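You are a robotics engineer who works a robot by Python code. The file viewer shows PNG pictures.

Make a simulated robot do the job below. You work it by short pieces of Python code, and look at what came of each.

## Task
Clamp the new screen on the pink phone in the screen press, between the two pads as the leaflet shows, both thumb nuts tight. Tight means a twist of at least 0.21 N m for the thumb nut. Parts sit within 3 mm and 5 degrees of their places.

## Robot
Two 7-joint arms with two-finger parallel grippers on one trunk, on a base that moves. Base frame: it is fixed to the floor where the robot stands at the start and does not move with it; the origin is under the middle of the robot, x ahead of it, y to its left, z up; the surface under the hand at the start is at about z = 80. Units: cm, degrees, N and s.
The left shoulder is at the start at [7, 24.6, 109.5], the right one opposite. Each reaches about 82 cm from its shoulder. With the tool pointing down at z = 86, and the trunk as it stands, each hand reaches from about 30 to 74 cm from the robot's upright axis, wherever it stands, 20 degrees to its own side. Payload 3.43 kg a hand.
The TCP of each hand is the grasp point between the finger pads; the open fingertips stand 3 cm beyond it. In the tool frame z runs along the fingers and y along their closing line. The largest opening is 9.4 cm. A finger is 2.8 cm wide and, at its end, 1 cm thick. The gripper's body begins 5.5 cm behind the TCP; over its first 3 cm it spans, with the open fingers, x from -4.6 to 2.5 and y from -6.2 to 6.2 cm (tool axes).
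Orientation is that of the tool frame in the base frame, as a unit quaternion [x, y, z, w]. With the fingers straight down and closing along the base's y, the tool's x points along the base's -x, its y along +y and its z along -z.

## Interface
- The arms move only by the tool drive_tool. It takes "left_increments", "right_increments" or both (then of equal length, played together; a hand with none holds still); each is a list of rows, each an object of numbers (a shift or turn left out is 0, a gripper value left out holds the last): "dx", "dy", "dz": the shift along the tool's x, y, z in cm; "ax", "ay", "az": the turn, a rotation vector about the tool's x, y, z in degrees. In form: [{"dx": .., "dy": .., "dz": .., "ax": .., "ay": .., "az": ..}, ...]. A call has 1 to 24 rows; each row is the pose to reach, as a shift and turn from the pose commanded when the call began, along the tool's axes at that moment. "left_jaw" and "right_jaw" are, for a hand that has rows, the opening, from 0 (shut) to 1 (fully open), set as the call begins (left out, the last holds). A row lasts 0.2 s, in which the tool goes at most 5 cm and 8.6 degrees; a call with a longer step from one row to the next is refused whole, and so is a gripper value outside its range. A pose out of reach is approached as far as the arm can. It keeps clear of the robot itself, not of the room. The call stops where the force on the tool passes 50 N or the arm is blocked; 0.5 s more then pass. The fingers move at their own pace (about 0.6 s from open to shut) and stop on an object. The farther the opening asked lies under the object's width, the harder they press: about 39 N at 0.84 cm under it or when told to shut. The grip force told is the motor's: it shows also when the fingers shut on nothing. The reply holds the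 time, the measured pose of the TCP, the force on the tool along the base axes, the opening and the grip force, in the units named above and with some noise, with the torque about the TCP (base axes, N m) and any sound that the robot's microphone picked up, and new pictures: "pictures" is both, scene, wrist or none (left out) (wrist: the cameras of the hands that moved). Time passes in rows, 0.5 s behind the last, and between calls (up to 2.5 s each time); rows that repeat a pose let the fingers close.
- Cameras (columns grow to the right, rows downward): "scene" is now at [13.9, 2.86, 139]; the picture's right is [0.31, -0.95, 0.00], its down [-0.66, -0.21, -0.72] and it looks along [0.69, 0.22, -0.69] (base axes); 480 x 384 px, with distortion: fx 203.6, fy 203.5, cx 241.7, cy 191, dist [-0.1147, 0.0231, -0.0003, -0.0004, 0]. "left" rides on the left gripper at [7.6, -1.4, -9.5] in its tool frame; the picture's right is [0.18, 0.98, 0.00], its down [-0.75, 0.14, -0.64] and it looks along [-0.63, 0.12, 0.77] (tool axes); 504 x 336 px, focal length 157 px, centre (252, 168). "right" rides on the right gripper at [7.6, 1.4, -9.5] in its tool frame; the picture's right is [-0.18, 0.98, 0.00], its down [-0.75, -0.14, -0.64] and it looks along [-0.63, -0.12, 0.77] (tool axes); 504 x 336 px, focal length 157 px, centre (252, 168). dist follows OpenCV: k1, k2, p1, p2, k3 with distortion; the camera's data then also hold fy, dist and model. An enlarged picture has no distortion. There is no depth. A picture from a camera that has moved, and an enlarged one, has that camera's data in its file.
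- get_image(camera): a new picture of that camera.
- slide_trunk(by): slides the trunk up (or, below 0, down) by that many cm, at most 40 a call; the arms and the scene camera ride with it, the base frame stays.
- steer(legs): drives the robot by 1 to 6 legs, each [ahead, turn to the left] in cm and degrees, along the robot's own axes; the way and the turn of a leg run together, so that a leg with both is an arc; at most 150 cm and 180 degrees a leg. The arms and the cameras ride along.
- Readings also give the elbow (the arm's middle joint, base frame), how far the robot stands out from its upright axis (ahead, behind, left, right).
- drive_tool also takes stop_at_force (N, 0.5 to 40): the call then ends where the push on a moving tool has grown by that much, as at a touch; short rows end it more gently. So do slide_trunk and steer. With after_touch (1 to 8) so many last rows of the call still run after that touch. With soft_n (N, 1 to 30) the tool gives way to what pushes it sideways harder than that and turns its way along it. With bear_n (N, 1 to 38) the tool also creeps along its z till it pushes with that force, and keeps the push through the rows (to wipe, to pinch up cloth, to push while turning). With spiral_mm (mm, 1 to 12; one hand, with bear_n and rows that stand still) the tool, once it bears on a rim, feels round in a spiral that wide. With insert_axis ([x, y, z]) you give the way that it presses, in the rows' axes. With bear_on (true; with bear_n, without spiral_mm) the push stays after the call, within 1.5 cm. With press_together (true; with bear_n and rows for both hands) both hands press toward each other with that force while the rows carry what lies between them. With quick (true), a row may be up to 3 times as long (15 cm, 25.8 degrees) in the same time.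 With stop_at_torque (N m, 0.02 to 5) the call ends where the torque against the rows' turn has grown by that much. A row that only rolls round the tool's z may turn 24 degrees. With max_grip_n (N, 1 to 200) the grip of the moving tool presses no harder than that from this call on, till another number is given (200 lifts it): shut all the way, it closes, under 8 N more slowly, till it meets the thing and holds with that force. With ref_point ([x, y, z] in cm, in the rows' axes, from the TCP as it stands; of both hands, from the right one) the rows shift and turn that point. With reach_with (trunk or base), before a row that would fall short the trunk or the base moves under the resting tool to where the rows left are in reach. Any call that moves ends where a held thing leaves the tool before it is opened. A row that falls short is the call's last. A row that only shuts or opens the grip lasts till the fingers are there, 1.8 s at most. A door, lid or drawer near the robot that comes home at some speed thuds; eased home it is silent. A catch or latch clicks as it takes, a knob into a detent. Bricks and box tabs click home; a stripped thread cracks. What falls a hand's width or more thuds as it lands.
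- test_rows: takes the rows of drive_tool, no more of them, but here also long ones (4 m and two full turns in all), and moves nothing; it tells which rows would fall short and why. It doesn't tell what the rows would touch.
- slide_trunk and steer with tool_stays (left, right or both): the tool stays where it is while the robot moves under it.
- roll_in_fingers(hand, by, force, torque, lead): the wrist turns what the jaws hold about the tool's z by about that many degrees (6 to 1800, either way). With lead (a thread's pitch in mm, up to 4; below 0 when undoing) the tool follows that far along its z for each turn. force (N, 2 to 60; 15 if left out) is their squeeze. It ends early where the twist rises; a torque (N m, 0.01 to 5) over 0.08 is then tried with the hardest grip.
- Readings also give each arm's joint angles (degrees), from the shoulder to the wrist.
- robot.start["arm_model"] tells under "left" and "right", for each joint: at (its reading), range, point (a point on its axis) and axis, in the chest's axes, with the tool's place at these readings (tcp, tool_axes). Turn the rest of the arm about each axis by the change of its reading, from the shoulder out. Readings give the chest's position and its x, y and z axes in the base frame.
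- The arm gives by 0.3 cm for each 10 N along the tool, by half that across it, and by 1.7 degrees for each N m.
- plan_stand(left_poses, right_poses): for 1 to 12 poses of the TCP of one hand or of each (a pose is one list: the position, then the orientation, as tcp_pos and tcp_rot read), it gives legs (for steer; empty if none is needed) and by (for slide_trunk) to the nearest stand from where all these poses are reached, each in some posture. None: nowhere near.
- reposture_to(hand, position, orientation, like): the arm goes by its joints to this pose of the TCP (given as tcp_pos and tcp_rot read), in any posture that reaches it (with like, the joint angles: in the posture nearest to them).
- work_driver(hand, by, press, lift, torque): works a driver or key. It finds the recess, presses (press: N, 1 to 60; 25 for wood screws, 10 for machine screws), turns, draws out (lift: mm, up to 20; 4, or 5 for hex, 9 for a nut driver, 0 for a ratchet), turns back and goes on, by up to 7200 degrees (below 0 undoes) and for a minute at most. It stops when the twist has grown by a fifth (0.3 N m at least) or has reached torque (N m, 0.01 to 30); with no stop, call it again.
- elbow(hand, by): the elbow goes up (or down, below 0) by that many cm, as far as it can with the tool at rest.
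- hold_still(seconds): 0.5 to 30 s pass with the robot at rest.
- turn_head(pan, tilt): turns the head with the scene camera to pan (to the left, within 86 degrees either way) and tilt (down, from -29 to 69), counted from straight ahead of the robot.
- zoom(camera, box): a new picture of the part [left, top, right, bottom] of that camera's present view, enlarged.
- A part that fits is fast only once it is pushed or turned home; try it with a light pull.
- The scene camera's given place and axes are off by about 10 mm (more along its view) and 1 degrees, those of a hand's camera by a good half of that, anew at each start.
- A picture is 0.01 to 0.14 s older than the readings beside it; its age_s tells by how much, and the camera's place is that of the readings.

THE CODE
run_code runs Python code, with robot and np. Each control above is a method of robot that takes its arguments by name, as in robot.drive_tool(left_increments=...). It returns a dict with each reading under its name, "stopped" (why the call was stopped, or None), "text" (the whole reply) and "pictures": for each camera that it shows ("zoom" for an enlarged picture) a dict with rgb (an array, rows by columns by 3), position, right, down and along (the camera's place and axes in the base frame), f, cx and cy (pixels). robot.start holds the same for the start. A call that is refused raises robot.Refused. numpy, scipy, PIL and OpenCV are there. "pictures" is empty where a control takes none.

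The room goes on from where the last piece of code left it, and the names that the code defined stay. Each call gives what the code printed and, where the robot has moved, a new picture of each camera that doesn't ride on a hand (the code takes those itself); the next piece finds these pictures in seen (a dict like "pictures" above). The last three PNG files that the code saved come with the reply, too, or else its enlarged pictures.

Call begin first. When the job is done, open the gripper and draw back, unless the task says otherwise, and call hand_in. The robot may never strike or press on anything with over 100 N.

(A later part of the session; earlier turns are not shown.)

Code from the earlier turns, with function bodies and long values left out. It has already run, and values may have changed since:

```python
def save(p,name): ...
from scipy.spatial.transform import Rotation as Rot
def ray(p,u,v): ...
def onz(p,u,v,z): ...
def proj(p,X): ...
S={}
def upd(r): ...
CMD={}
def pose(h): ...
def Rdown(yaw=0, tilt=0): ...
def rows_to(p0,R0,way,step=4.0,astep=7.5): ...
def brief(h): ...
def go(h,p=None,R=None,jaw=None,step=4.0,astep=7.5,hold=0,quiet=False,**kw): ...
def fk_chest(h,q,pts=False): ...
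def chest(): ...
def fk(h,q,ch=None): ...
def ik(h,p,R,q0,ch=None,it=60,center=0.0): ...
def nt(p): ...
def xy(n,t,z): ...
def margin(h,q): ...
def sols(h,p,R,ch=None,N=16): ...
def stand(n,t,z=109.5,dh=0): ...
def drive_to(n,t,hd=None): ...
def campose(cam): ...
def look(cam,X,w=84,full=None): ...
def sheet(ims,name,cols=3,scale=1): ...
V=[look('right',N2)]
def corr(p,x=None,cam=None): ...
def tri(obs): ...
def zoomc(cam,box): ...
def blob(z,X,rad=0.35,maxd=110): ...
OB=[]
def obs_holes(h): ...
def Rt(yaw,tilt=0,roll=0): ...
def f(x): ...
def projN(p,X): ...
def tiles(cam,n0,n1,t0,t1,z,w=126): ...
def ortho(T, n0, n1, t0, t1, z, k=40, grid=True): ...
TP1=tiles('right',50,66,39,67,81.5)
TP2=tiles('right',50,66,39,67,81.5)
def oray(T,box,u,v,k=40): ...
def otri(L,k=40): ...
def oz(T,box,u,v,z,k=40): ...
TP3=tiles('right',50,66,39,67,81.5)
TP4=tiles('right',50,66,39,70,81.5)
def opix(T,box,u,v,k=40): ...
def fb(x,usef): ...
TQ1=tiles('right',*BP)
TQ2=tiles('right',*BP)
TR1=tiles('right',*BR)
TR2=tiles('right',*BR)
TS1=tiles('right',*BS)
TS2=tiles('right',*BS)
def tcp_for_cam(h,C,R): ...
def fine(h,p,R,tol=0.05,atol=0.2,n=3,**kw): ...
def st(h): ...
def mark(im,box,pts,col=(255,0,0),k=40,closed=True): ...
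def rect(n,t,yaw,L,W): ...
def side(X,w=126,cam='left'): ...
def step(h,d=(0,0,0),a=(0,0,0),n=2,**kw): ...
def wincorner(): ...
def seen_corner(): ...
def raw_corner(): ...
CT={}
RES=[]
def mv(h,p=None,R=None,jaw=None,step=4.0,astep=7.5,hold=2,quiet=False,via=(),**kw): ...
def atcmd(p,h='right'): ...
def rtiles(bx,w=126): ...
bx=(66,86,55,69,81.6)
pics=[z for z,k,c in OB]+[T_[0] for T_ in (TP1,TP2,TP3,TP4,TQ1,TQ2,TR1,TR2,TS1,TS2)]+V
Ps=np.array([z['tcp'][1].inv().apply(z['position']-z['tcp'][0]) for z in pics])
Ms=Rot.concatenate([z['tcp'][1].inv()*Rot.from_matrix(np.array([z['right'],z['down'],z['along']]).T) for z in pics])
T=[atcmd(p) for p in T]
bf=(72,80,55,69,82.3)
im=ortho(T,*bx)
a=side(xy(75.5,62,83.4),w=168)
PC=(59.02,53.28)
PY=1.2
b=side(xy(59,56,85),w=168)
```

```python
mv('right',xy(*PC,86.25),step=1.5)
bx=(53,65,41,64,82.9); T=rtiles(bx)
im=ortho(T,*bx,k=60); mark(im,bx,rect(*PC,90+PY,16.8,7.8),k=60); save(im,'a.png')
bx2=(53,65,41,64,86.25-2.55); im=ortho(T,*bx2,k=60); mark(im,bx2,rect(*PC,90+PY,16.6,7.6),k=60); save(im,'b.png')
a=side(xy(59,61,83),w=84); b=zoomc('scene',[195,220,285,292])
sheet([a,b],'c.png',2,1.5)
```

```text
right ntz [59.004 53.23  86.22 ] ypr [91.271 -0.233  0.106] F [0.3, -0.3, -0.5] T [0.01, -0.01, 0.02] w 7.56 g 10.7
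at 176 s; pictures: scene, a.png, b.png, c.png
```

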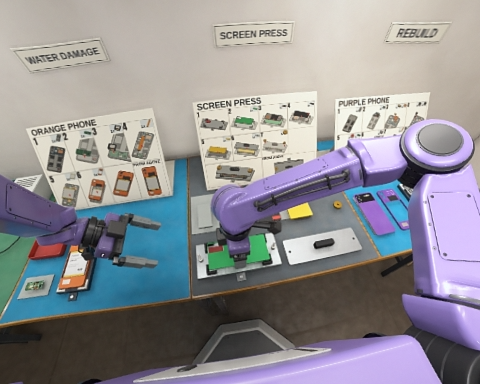

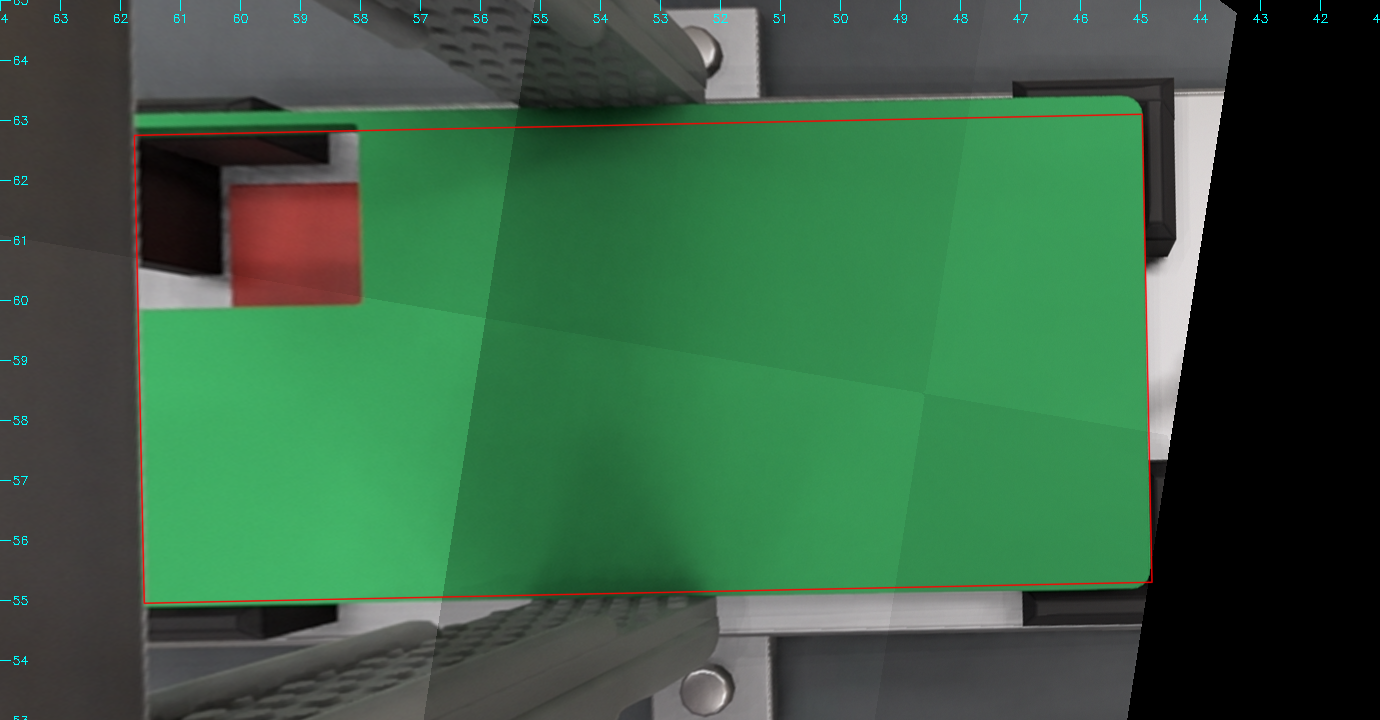

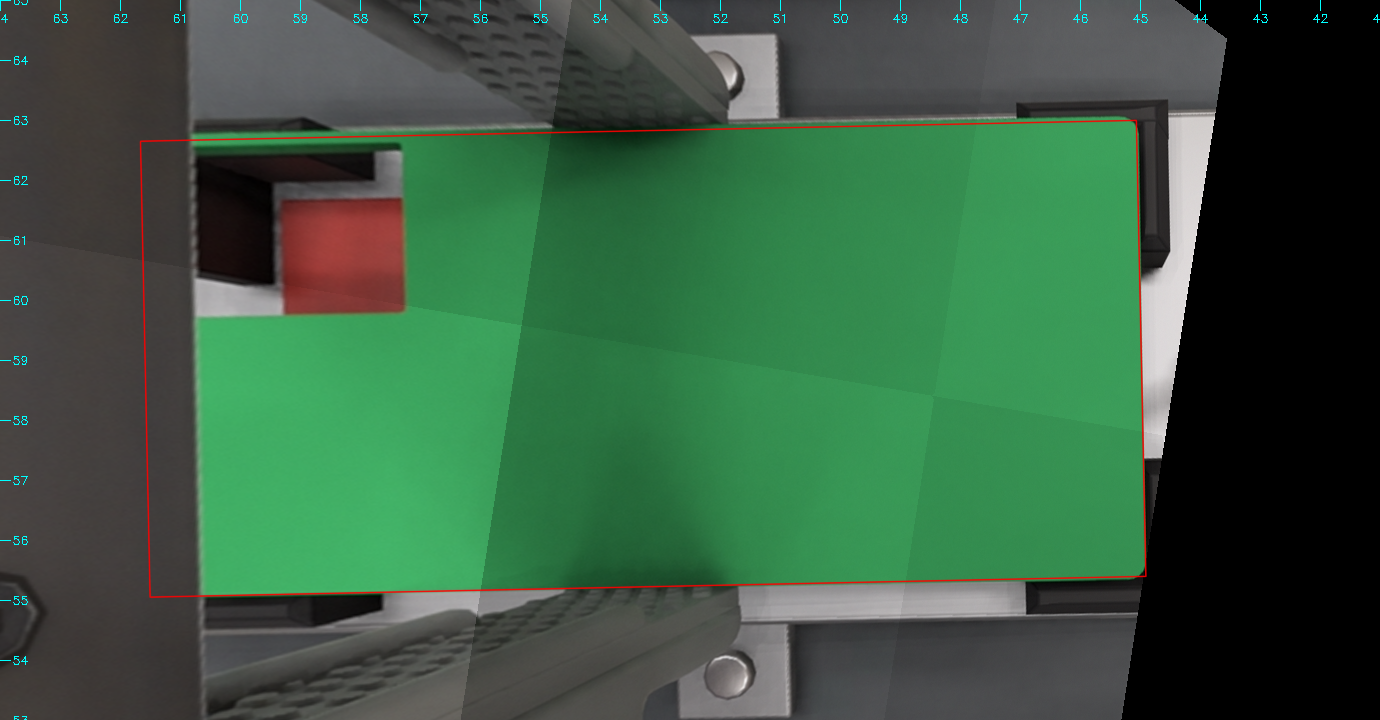

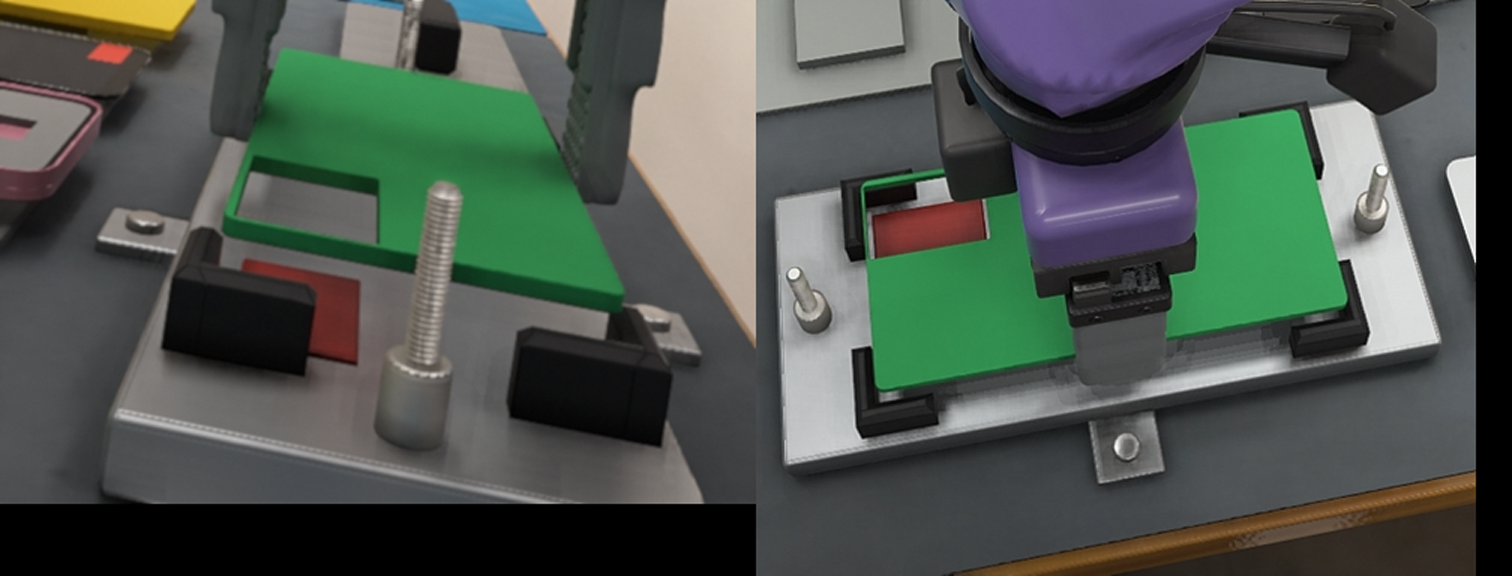

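```python
PC=(58.94,53.36)
mv('right',xy(*PC,85.9),step=0.3)
r=mv('right',xy(*PC,84.2),step=0.1,stop_at_force=2.5)
bx=(53,65,41,64,81.9); T=rtiles(bx)
im=ortho(T,*bx,k=60); mark(im,bx,rect(*PC,90+PY,16.6,7.6),k=60); save(im,'a.png')
a=side(xy(59,61,82),w=84); b=zoomc('scene',[195,220,285,292])
sheet([a,b],'c.png',2,1.5)
```

```text
right ntz [58.885 53.428 85.8  ] ypr [91.271 -0.322  0.034] F [1.1, -0.1, -0.2] T [-0.07, 0.02, 0.07] w 7.56 g 10.4 
right ntz [58.916 53.384 85.76 ] ypr [91.271 -0.233  0.106] F [0.6, -0.2, 0.6] T [-0.05, 0.06, -0.01] w 7.56 g 10.6 stopped in row 4 (right hand): the force on the tool changed by as much as was asked; the commanded pose now lies on the row's line, as far along as the tool got
at 178 s; pictures: scene, a.png, c.png
```

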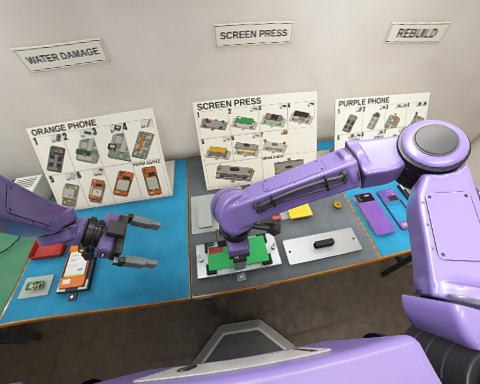

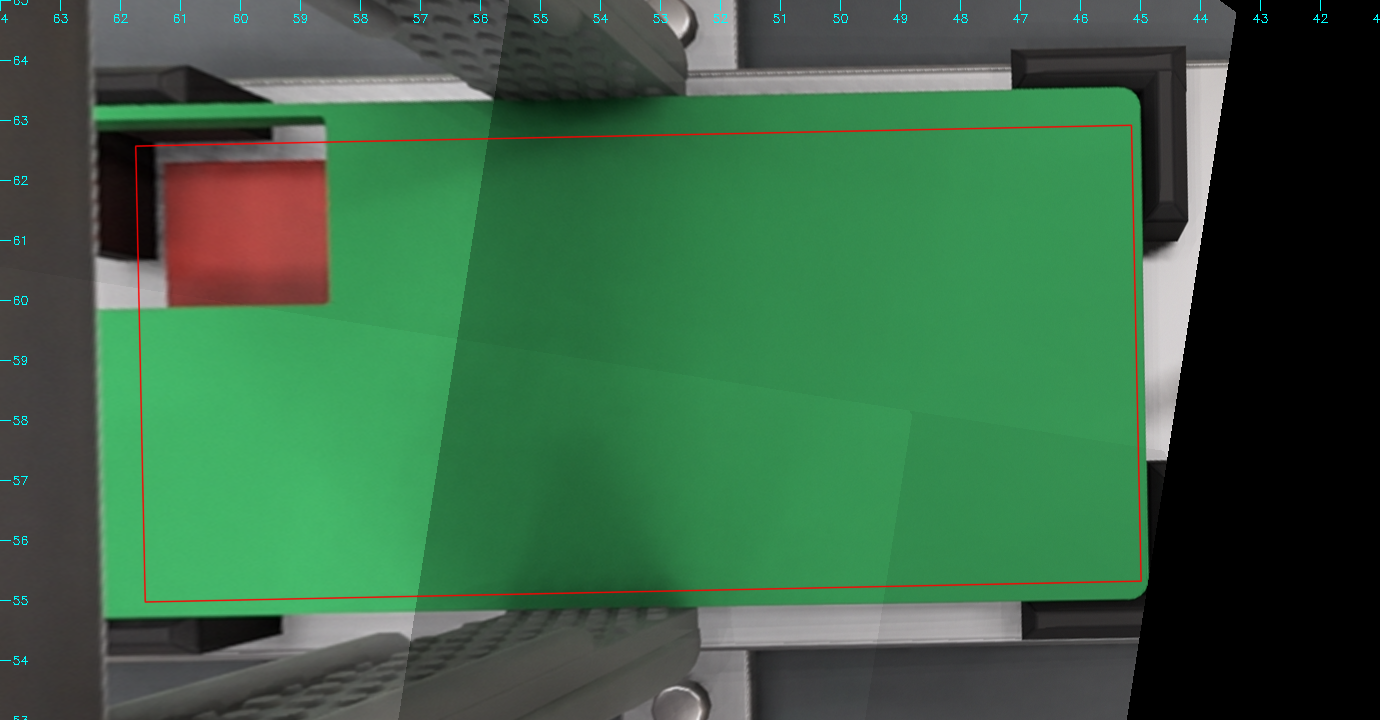

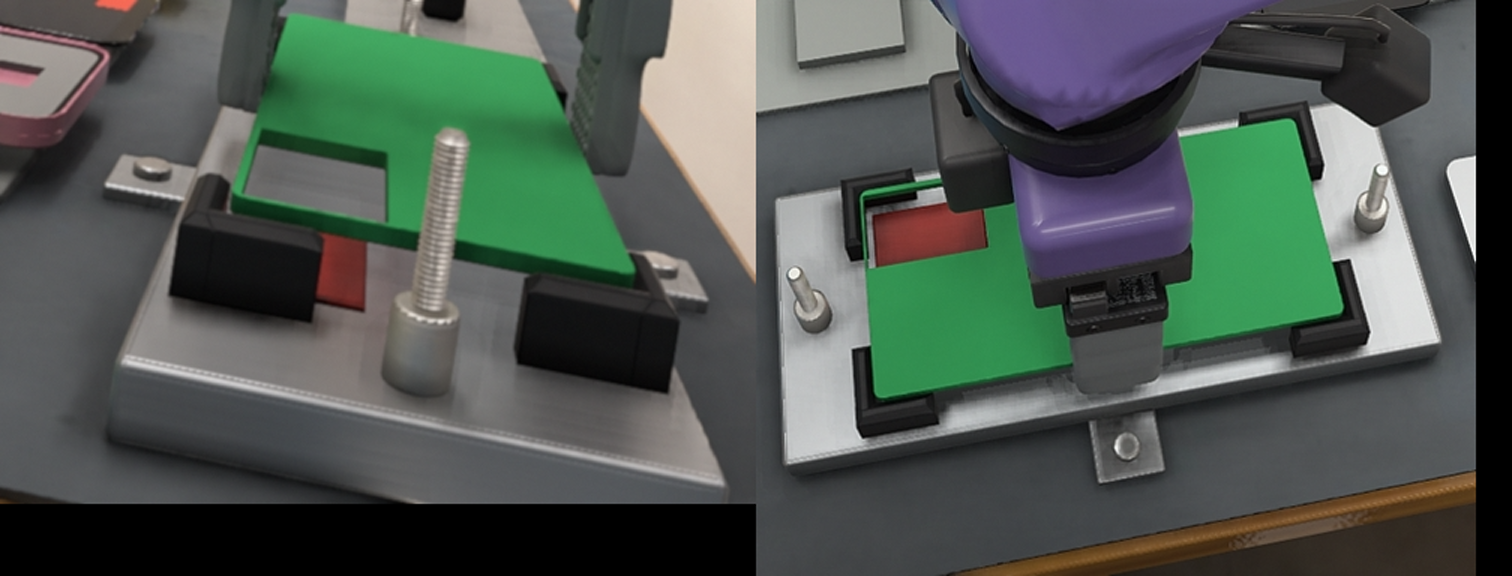

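```python
PC=(59.03,53.33)
mv('right',xy(*PC,85.95),Rt(90+PY+0.1),step=0.3)
r=mv('right',xy(*PC,84.2),step=0.1,stop_at_force=2.5)
a=side(xy(59,61,82),w=84); b=zoomc('scene',[195,220,285,292])
sheet([a,b],'c.png',2,1.5)
```

```text
right ntz [58.884 53.346 85.92 ] ypr [91.343 -0.323  0.033] F [0.1, 1.0, -1.2] T [-0.02, 0.0, 0.02] w 7.56 g 10.0 
right ntz [58.973 53.274 85.69 ] ypr [91.432 -0.322  0.033] F [0.0, -0.1, -1.0] T [-0.01, -0.01, 0.04] w 7.56 g 10.6 stopped in row 6 (right hand): the force on the tool changed by as much as was asked; the commanded pose now lies on the row's line, as far along as the tool got
at 180 s; pictures: scene, c.png
```

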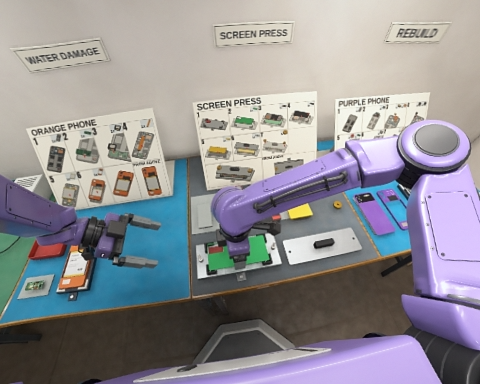

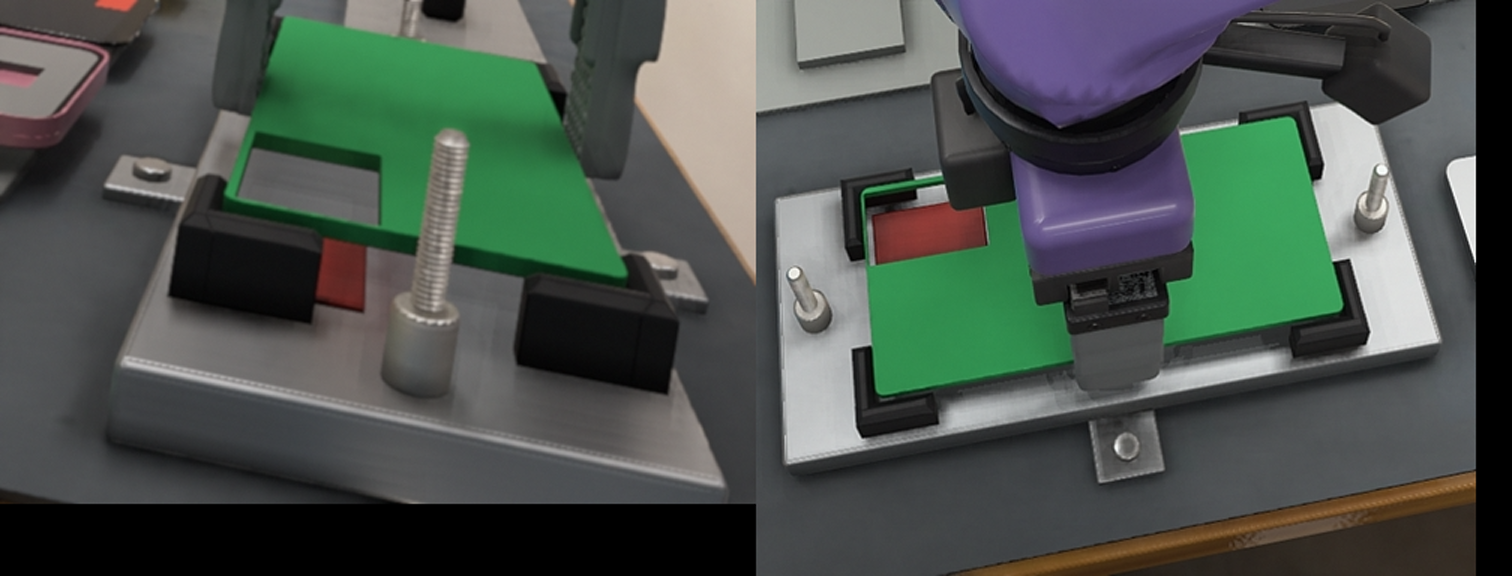

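```python
def ft(h='right',sec=1.0):
    upd(robot.hold_still(seconds=sec)); return nt(np.array(S[h+'_force'],float)),nt(np.array(S[h+'_wrist_torque'],float))
def creep(h,dz,n,fmax=3.0,sec=0.8,F0=None):
    for i in range(n):
        p,R=CMD[h]; mv(h,p+[0,0,dz],hold=0,quiet=True); F,Tq=ft(h,sec)
        print('cmd z %.2f read z %.2f'%(CMD[h][0][2],pose(h)[0][2]),'F',F.round(2),'T',Tq.round(3))
        if np.linalg.norm(F-(F0 if F0 is not None else 0))>fmax: return False
    return True
print(nt(CMD['right'][0]),ft())
F0=ft()[0]
creep('right',-0.05,10,2.5,F0=F0)
a=side(xy(59,61,82),w=84); b=zoomc('scene',[195,220,285,292])
sheet([a,b],'c.png',2,1.5)
```

```text
[59.03 53.33 85.69] (array([-0.606,  1.707,  0.4  ]), array([0.007, 0.012, 0.02 ]))
cmd z 85.64 read z 85.69 F [0.02 2.98 0.6 ] T [0.051 0.002 0.05 ]
cmd z 85.59 read z 85.61 F [-0.63  0.06 -0.2 ] T [-0.014  0.017  0.02 ]
at 185 s; pictures: scene, c.png
```

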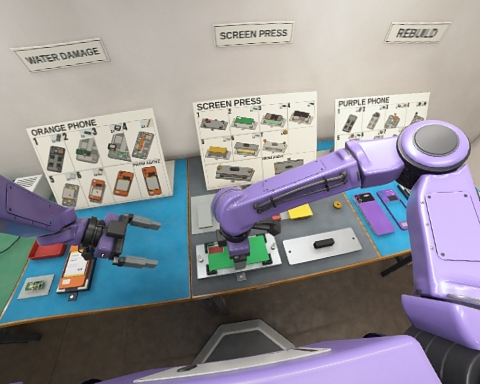

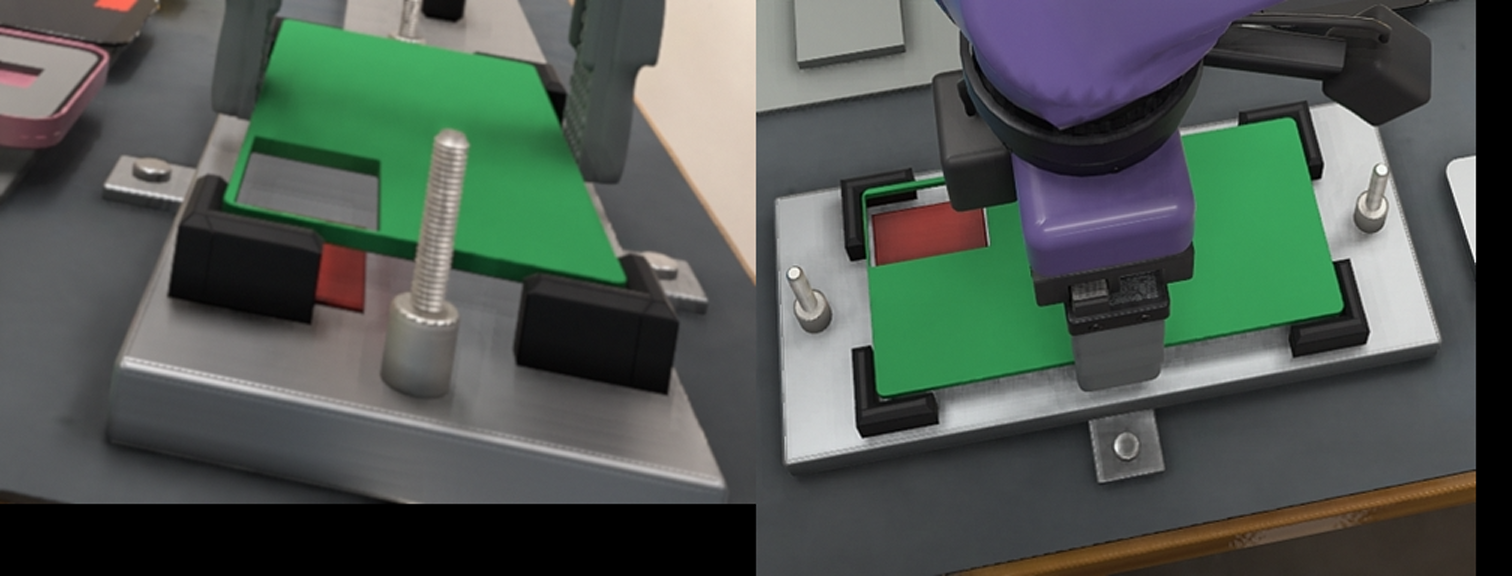

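```python
PC=(59.02,53.39)
mv('right',xy(*PC,85.5),step=0.3)
r=mv('right',xy(*PC,84.2),step=0.08,stop_at_force=3); print(ft())
a=side(xy(59,61,82),w=84); b=zoomc('scene',[195,220,285,292])
sheet([a,b],'c.png',2,1.5)
```

```text
right ntz [58.932 53.275 85.41 ] ypr [91.271 -0.25  -0.055] F [-1.1, -0.3, -0.7] T [0.0, 0.05, -0.01] w 7.56 g 10.2 
right ntz [58.906 53.341 84.64 ] ypr [91.432 -0.322  0.033] F [0.3, 0.6, -0.8] T [0.03, 0.01, 0.02] w 7.56 g 10.1 stopped in row 12 (right hand): the force on the tool changed by as much as was asked; the commanded pose now lies on the row's line, as far along as the tool got
(array([-0.529, -3.   , -1.9  ]), array([-0.133,  0.041,  0.03 ]))
at 189 s; pictures: scene, c.png
```

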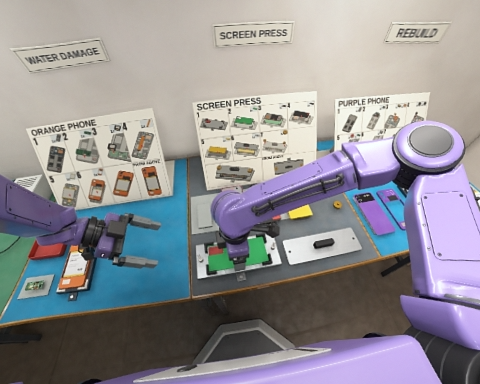

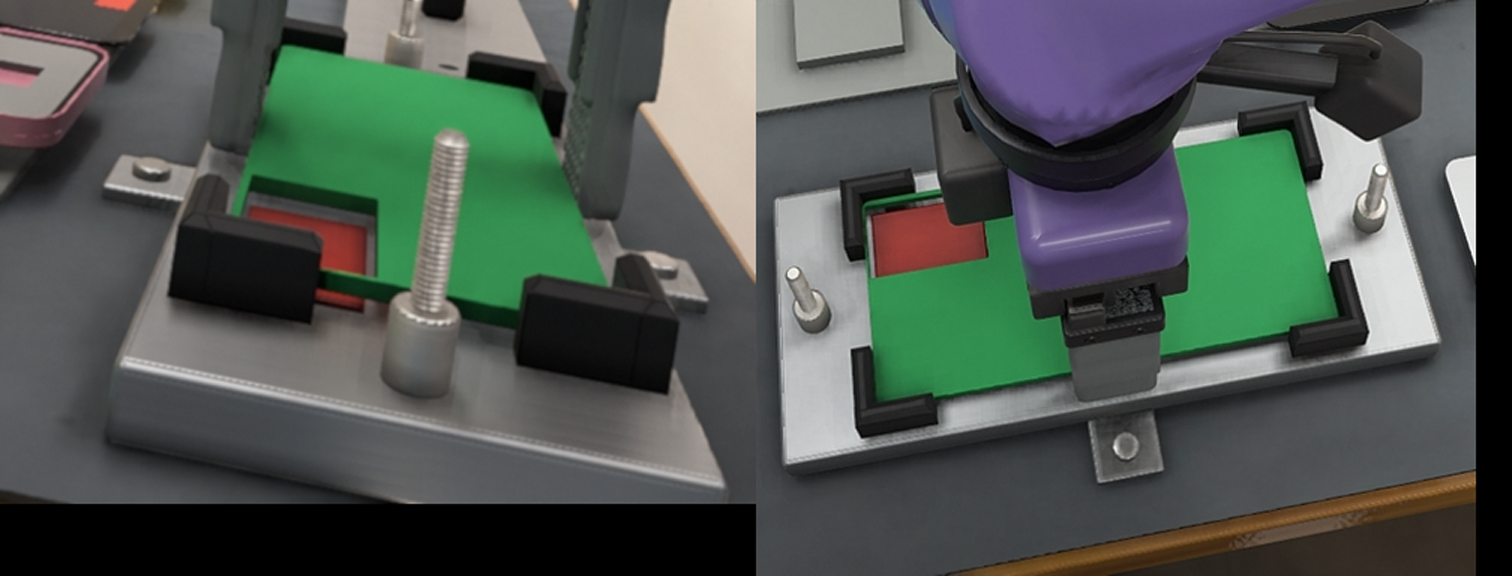

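```python
PC=(59.01,53.34)
mv('right',xy(*PC,CMD['right'][0][2]),step=0.3); print(ft())
creep('right',-0.06,8,3.5)
a=side(xy(59,61,82),w=84); b=zoomc('scene',[195,220,285,292])
sheet([a,b],'c.png',2,1.5)
```

```text
right ntz [59.136 53.456 84.75 ] ypr [91.432 -0.322  0.033] F [-0.8, -1.1, -0.3] T [-0.02, 0.02, 0.02] w 7.56 g 10.3 
(array([-0.081, -0.532, -0.6  ]), array([-0.025, -0.026, -0.01 ]))
cmd z 84.58 read z 84.74 F [-0.05 -0.22 -0.2 ] T [-0.017 -0.014  0.01 ]
cmd z 84.52 read z 84.73 F [-0.25 -0.26 -1.2 ] T [-0.005  0.019  0.01 ]
cmd z 84.46 read z 84.68 F [-0.11  0.9  -0.5 ] T [ 0.014 -0.017  0.   ]
cmd z 84.40 read z 84.65 F [ 0.64  0.35 -1.2 ] T [-0.031  0.044  0.01 ]
cmd z 84.34 read z 84.65 F [ 0.1   0.02 -0.4 ] T [ 0.007  0.012 -0.04 ]
cmd z 84.28 read z 84.41 F [-0.23  0.56  1.5 ] T [-0.089  0.072 -0.01 ]
cmd z 84.22 read z 84.41 F [0.17 0.14 1.2 ] T [-0.104  0.006  0.05 ]
cmd z 84.16 read z 84.41 F [0.54 0.74 0.5 ] T [-0.089  0.03   0.01 ]
at 200 s; pictures: scene, c.png
```

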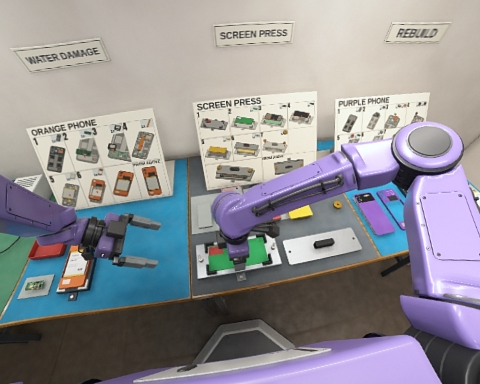

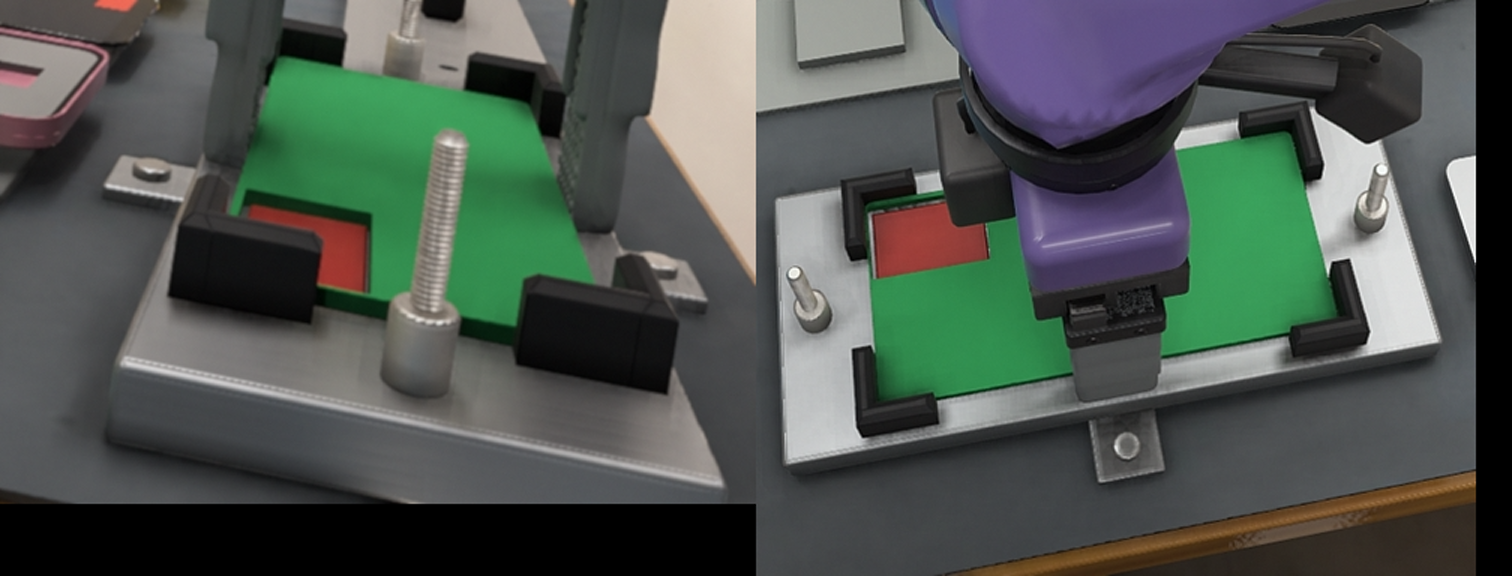

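```python
mv('right',jaw=0.93,hold=4)
RES.clear()
mv('right',xy(*PC,87),step=1)
mv('right',xy(59,51,92),step=2)
BPz=(52,66,40,67,81.8); T=tiles('right',*BPz); im=ortho(T,*BPz); save(im,'a.png')
a=side(xy(59,61,82),w=84); b=zoomc('scene',[195,220,285,292])
sheet([a,b],'c.png',2,1.5); print(RES)
```

```text
right ntz [58.919 53.374 84.44 ] ypr [91.432 -0.072  0.089] F [0.3, -0.1, 3.5] T [-0.06, -0.01, 0.0] w 8.73 g 0.1 
right ntz [58.801 53.306 87.07 ] ypr [91.432 -0.161  0.017] F [0.2, 1.5, 0.1] T [0.01, 0.01, -0.02] w 8.74 g 0.0 
right ntz [58.764 51.058 91.99 ] ypr [91.271 -0.322  0.034] F [-0.4, 0.6, 1.1] T [-0.01, 0.01, -0.02] w 8.74 g 0.0 
[('right', array([-0.209, -0.034,  0.07 ]), array([ 0.161, -0.017,  0.132])), ('right', array([-0.236,  0.058, -0.01 ]), array([ 0.322, -0.034, -0.029]))]
at 204 s; pictures: scene, a.png, c.png
```

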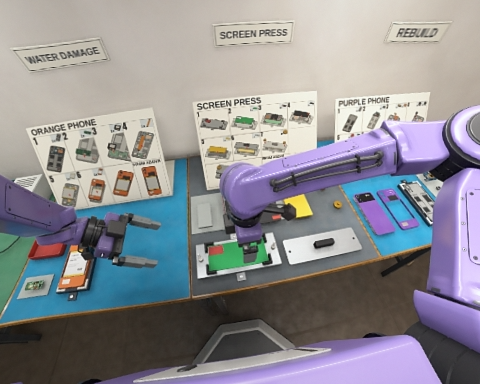

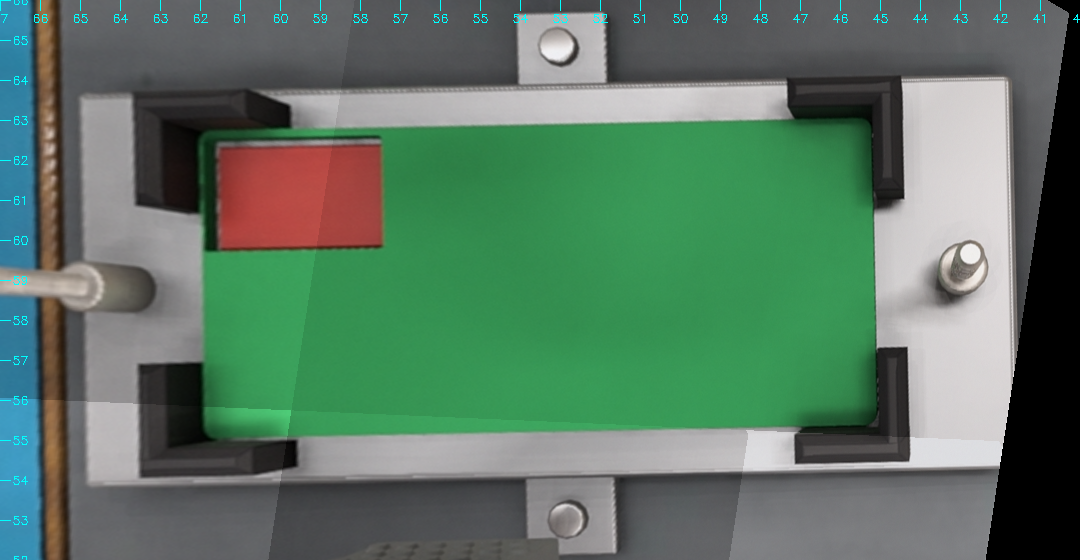

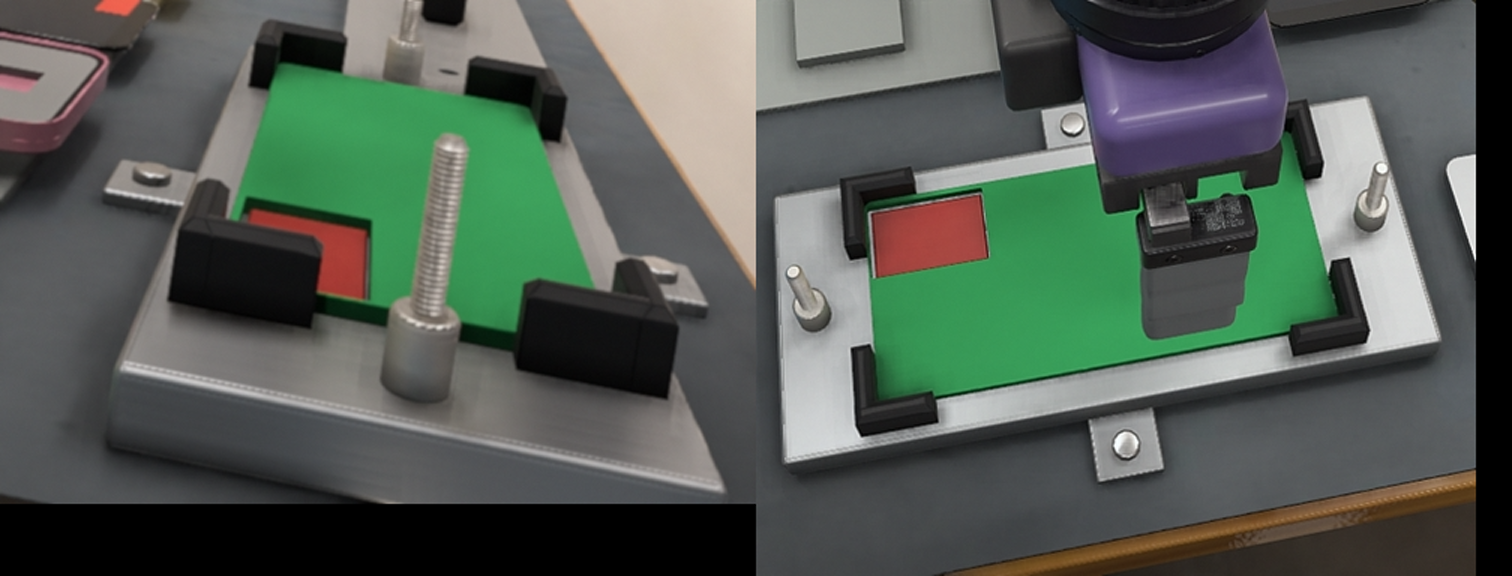

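```python
mv('right',xy(68,52,92),Rt(1.3),jaw=0.96,quiet=True,hold=0)
mv('right',xy(75.7,51.87,90),Rt(1.3),quiet=True,hold=0)
mv('right',xy(75.7,51.87,85.6),Rt(1.3),step=1.5)
bx=(66,86,45,59,82.0); T=rtiles(bx); im=ortho(T,*bx,k=50); mark(im,bx,rect(75.7,51.87,1.3,16.7,7.7),k=50); save(im,'a.png')
sheet([side(xy(75.5,55,82),w=100)],'b.png',1,1.5); print(RES[-3:])
```

```text
right ntz [75.619 51.714 85.82 ] ypr [ 1.494 -0.24  -0.091] F [-0.2, -0.9, 0.0] T [0.0, 0.01, -0.01] w 9.07 g 0.1 
[('right', array([-0.041, -0.121,  0.14 ]), array([-0.138, -0.216,  0.194])), ('right', array([ 0.019, -0.276,  0.26 ]), array([-0.012, -0.114,  0.194])), ('right', array([-0.081, -0.156,  0.22 ]), array([-0.138, -0.216,  0.194]))]
at 209 s; pictures: scene, a.png, b.png
```

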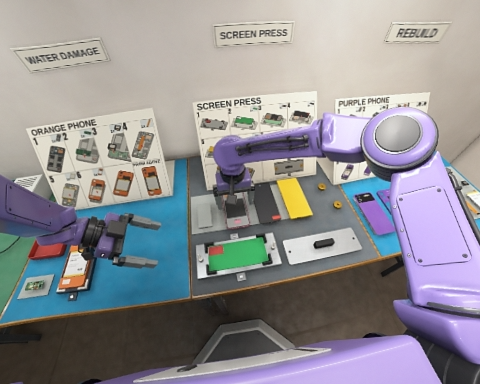

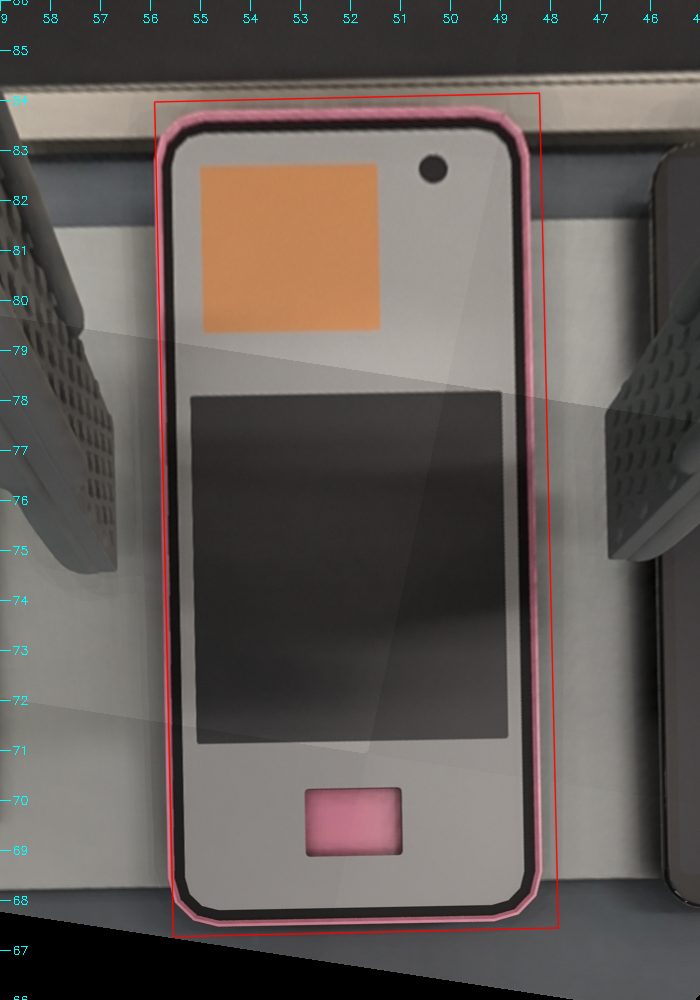

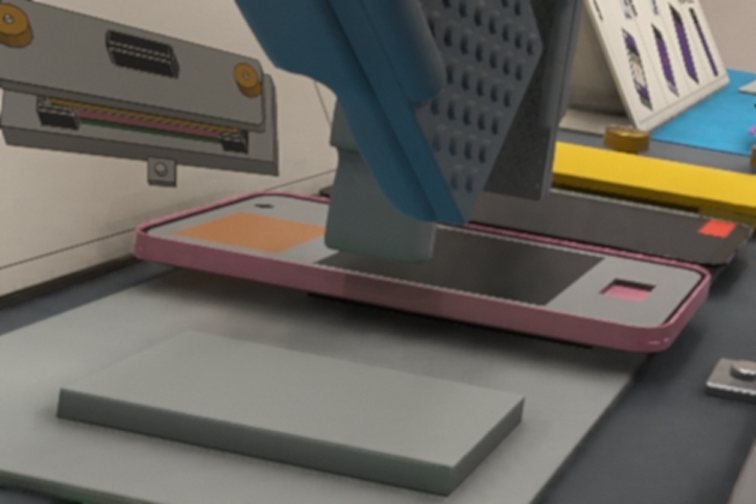

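```python
def resync(h='right',n=3,rot=True):
    L=[x for x in RES if x[0]==h][-n:]; dp=np.mean([x[1] for x in L],0); dr=np.mean([x[2] for x in L],0)
    p,R=CMD[h]; CMD[h]=(p+xy(*dp),Rot.from_rotvec(dr,degrees=True)*R if rot else R); RES.clear(); print('resync',dp,dr)
resync()
mv('right',xy(75.7,51.85,85.5),Rt(1.3),step=1.5)
T=rtiles(bx); im=ortho(T,*bx,k=50); mark(im,bx,rect(75.7,51.85,1.3,16.7,7.7),k=50); save(im,'a.png')
```

```text
resync [-0.034 -0.184  0.207] [-0.096 -0.182  0.194]
right ntz [75.623 51.828 85.52 ] ypr [ 0.912  0.228 -0.025] F [-0.8, 0.5, -0.5] T [-0.01, 0.0, 0.04] w 9.07 g 0.0
at 210 s; pictures: scene, a.png
```

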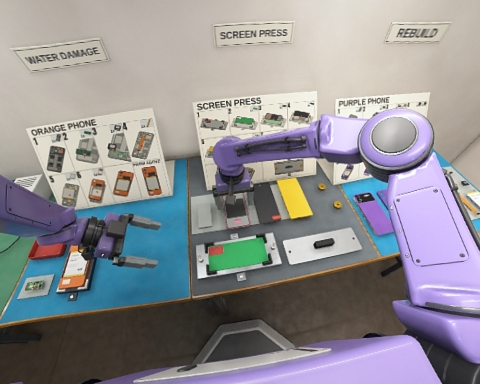

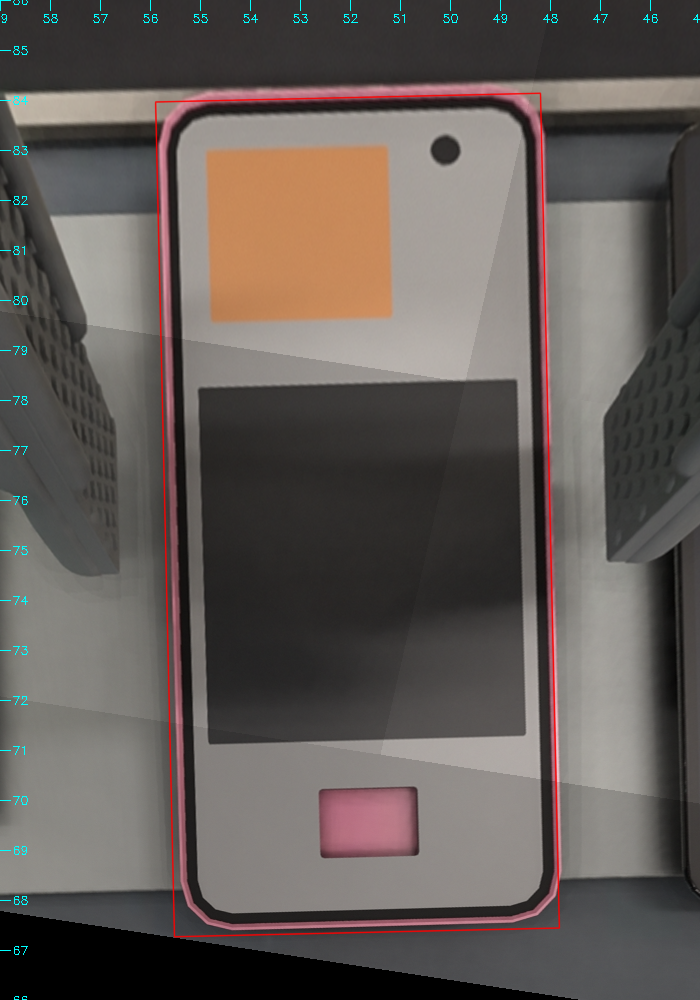

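```python
mv('right',xy(75.78,51.8,84.3),Rt(1.5),step=0.3,stop_at_force=4)
mv('right',jaw=0.5,hold=8,max_grip_n=20)
a=side(xy(75.5,55,81.6),w=100)
mv('right',xy(75.7,51.8,86.5),step=0.7)
b=side(xy(75.5,55,83.4),w=126)
sheet([a,b],'a.png',2,1.5); print(ft())
```

```text
right ntz [75.819 51.956 84.28 ] ypr [ 0.912  0.228 -0.025] F [0.6, 0.8, -0.2] T [0.03, -0.01, 0.05] w 9.07 g 0.0 
right ntz [75.766 51.964 84.26 ] ypr [1.266 0.138 0.216] F [-0.2, 0.3, 0.8] T [-0.05, 0.04, -0.02] w 7.58 g 19.6 
right ntz [75.742 51.846 86.51 ] ypr [1.266 0.15  0.33 ] F [-0.1, 0.1, -1.3] T [-0.01, -0.02, -0.01] w 7.58 g 19.4 
(array([ 0.338, -0.126, -0.3  ]), array([-0.025, -0.026, -0.01 ]))
at 216 s; pictures: scene, a.png
```

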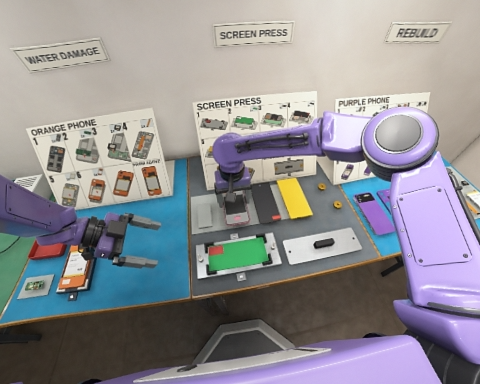

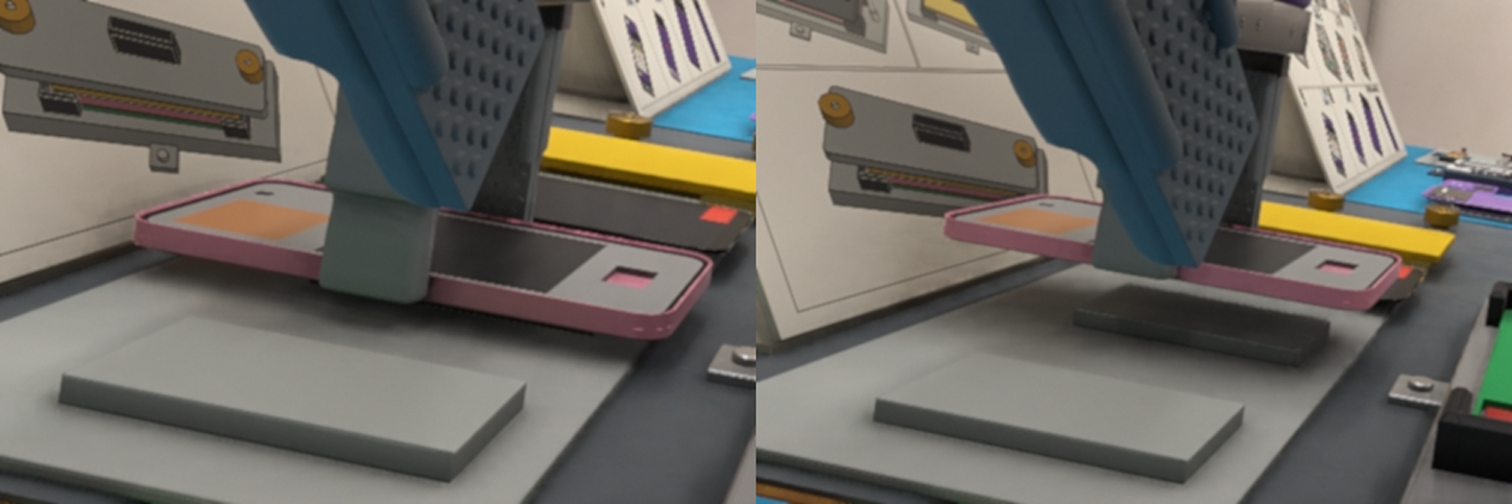

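```python
RES.clear()
mv('right',xy(74,52,91),step=2,quiet=True,hold=0)
mv('right',xy(66,53,91),step=2.5,quiet=True,hold=0)
RES.clear()
mv('right',xy(*PC,91),Rt(90+PY),step=2.5,astep=6)
mv('right',xy(*PC,88),step=1.5)
mv('right',xy(*PC,86.5),step=1)
print(RES)
def two(zt,L,W,name='a.png',k=60):
    bx=(53.5,64.5,43,63,83.0); T=rtiles(bx,w=100)
    i1=ortho(T,*bx,k=k); mark(i1,bx,rect(*PC,90+PY,17.95,9.0),k=k)
    bx2=bx[:4]+(zt,); i2=ortho(T,*bx2,k=k); mark(i2,bx2,rect(*PC,90+PY,L,W),k=k)
    sheet([i1,i2],name,1); return T
T=two(86.5-2.3,16.65,7.62)
a=side(xy(59,61,83),w=84); b=zoomc('scene',[195,220,285,292])
sheet([a,b],'c.png',2,1.5)
```

```text
right ntz [59.131 53.609 91.05 ] ypr [90.859 -0.126  0.34 ] F [0.2, -0.3, -0.9] T [0.0, 0.0, -0.01] w 7.58 g 19.3 
right ntz [59.08  53.607 87.99 ] ypr [90.859 -0.126  0.34 ] F [-0.4, -0.3, -1.2] T [0.02, 0.03, 0.0] w 7.58 g 19.0 
right ntz [59.091 53.692 86.49 ] ypr [90.698 -0.126  0.34 ] F [0.6, 0.0, -1.1] T [0.02, 0.0, 0.02] w 7.58 g 19.2 
[('right', array([0.121, 0.269, 0.05 ]), array([ 0.195,  0.305, -0.34 ])), ('right', array([ 0.07 ,  0.267, -0.01 ]), array([ 0.195,  0.305, -0.34 ])), ('right', array([ 0.081,  0.352, -0.01 ]), array([ 0.195,  0.305, -0.501]))]
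at 224 s; pictures: scene, a.png, c.png
```

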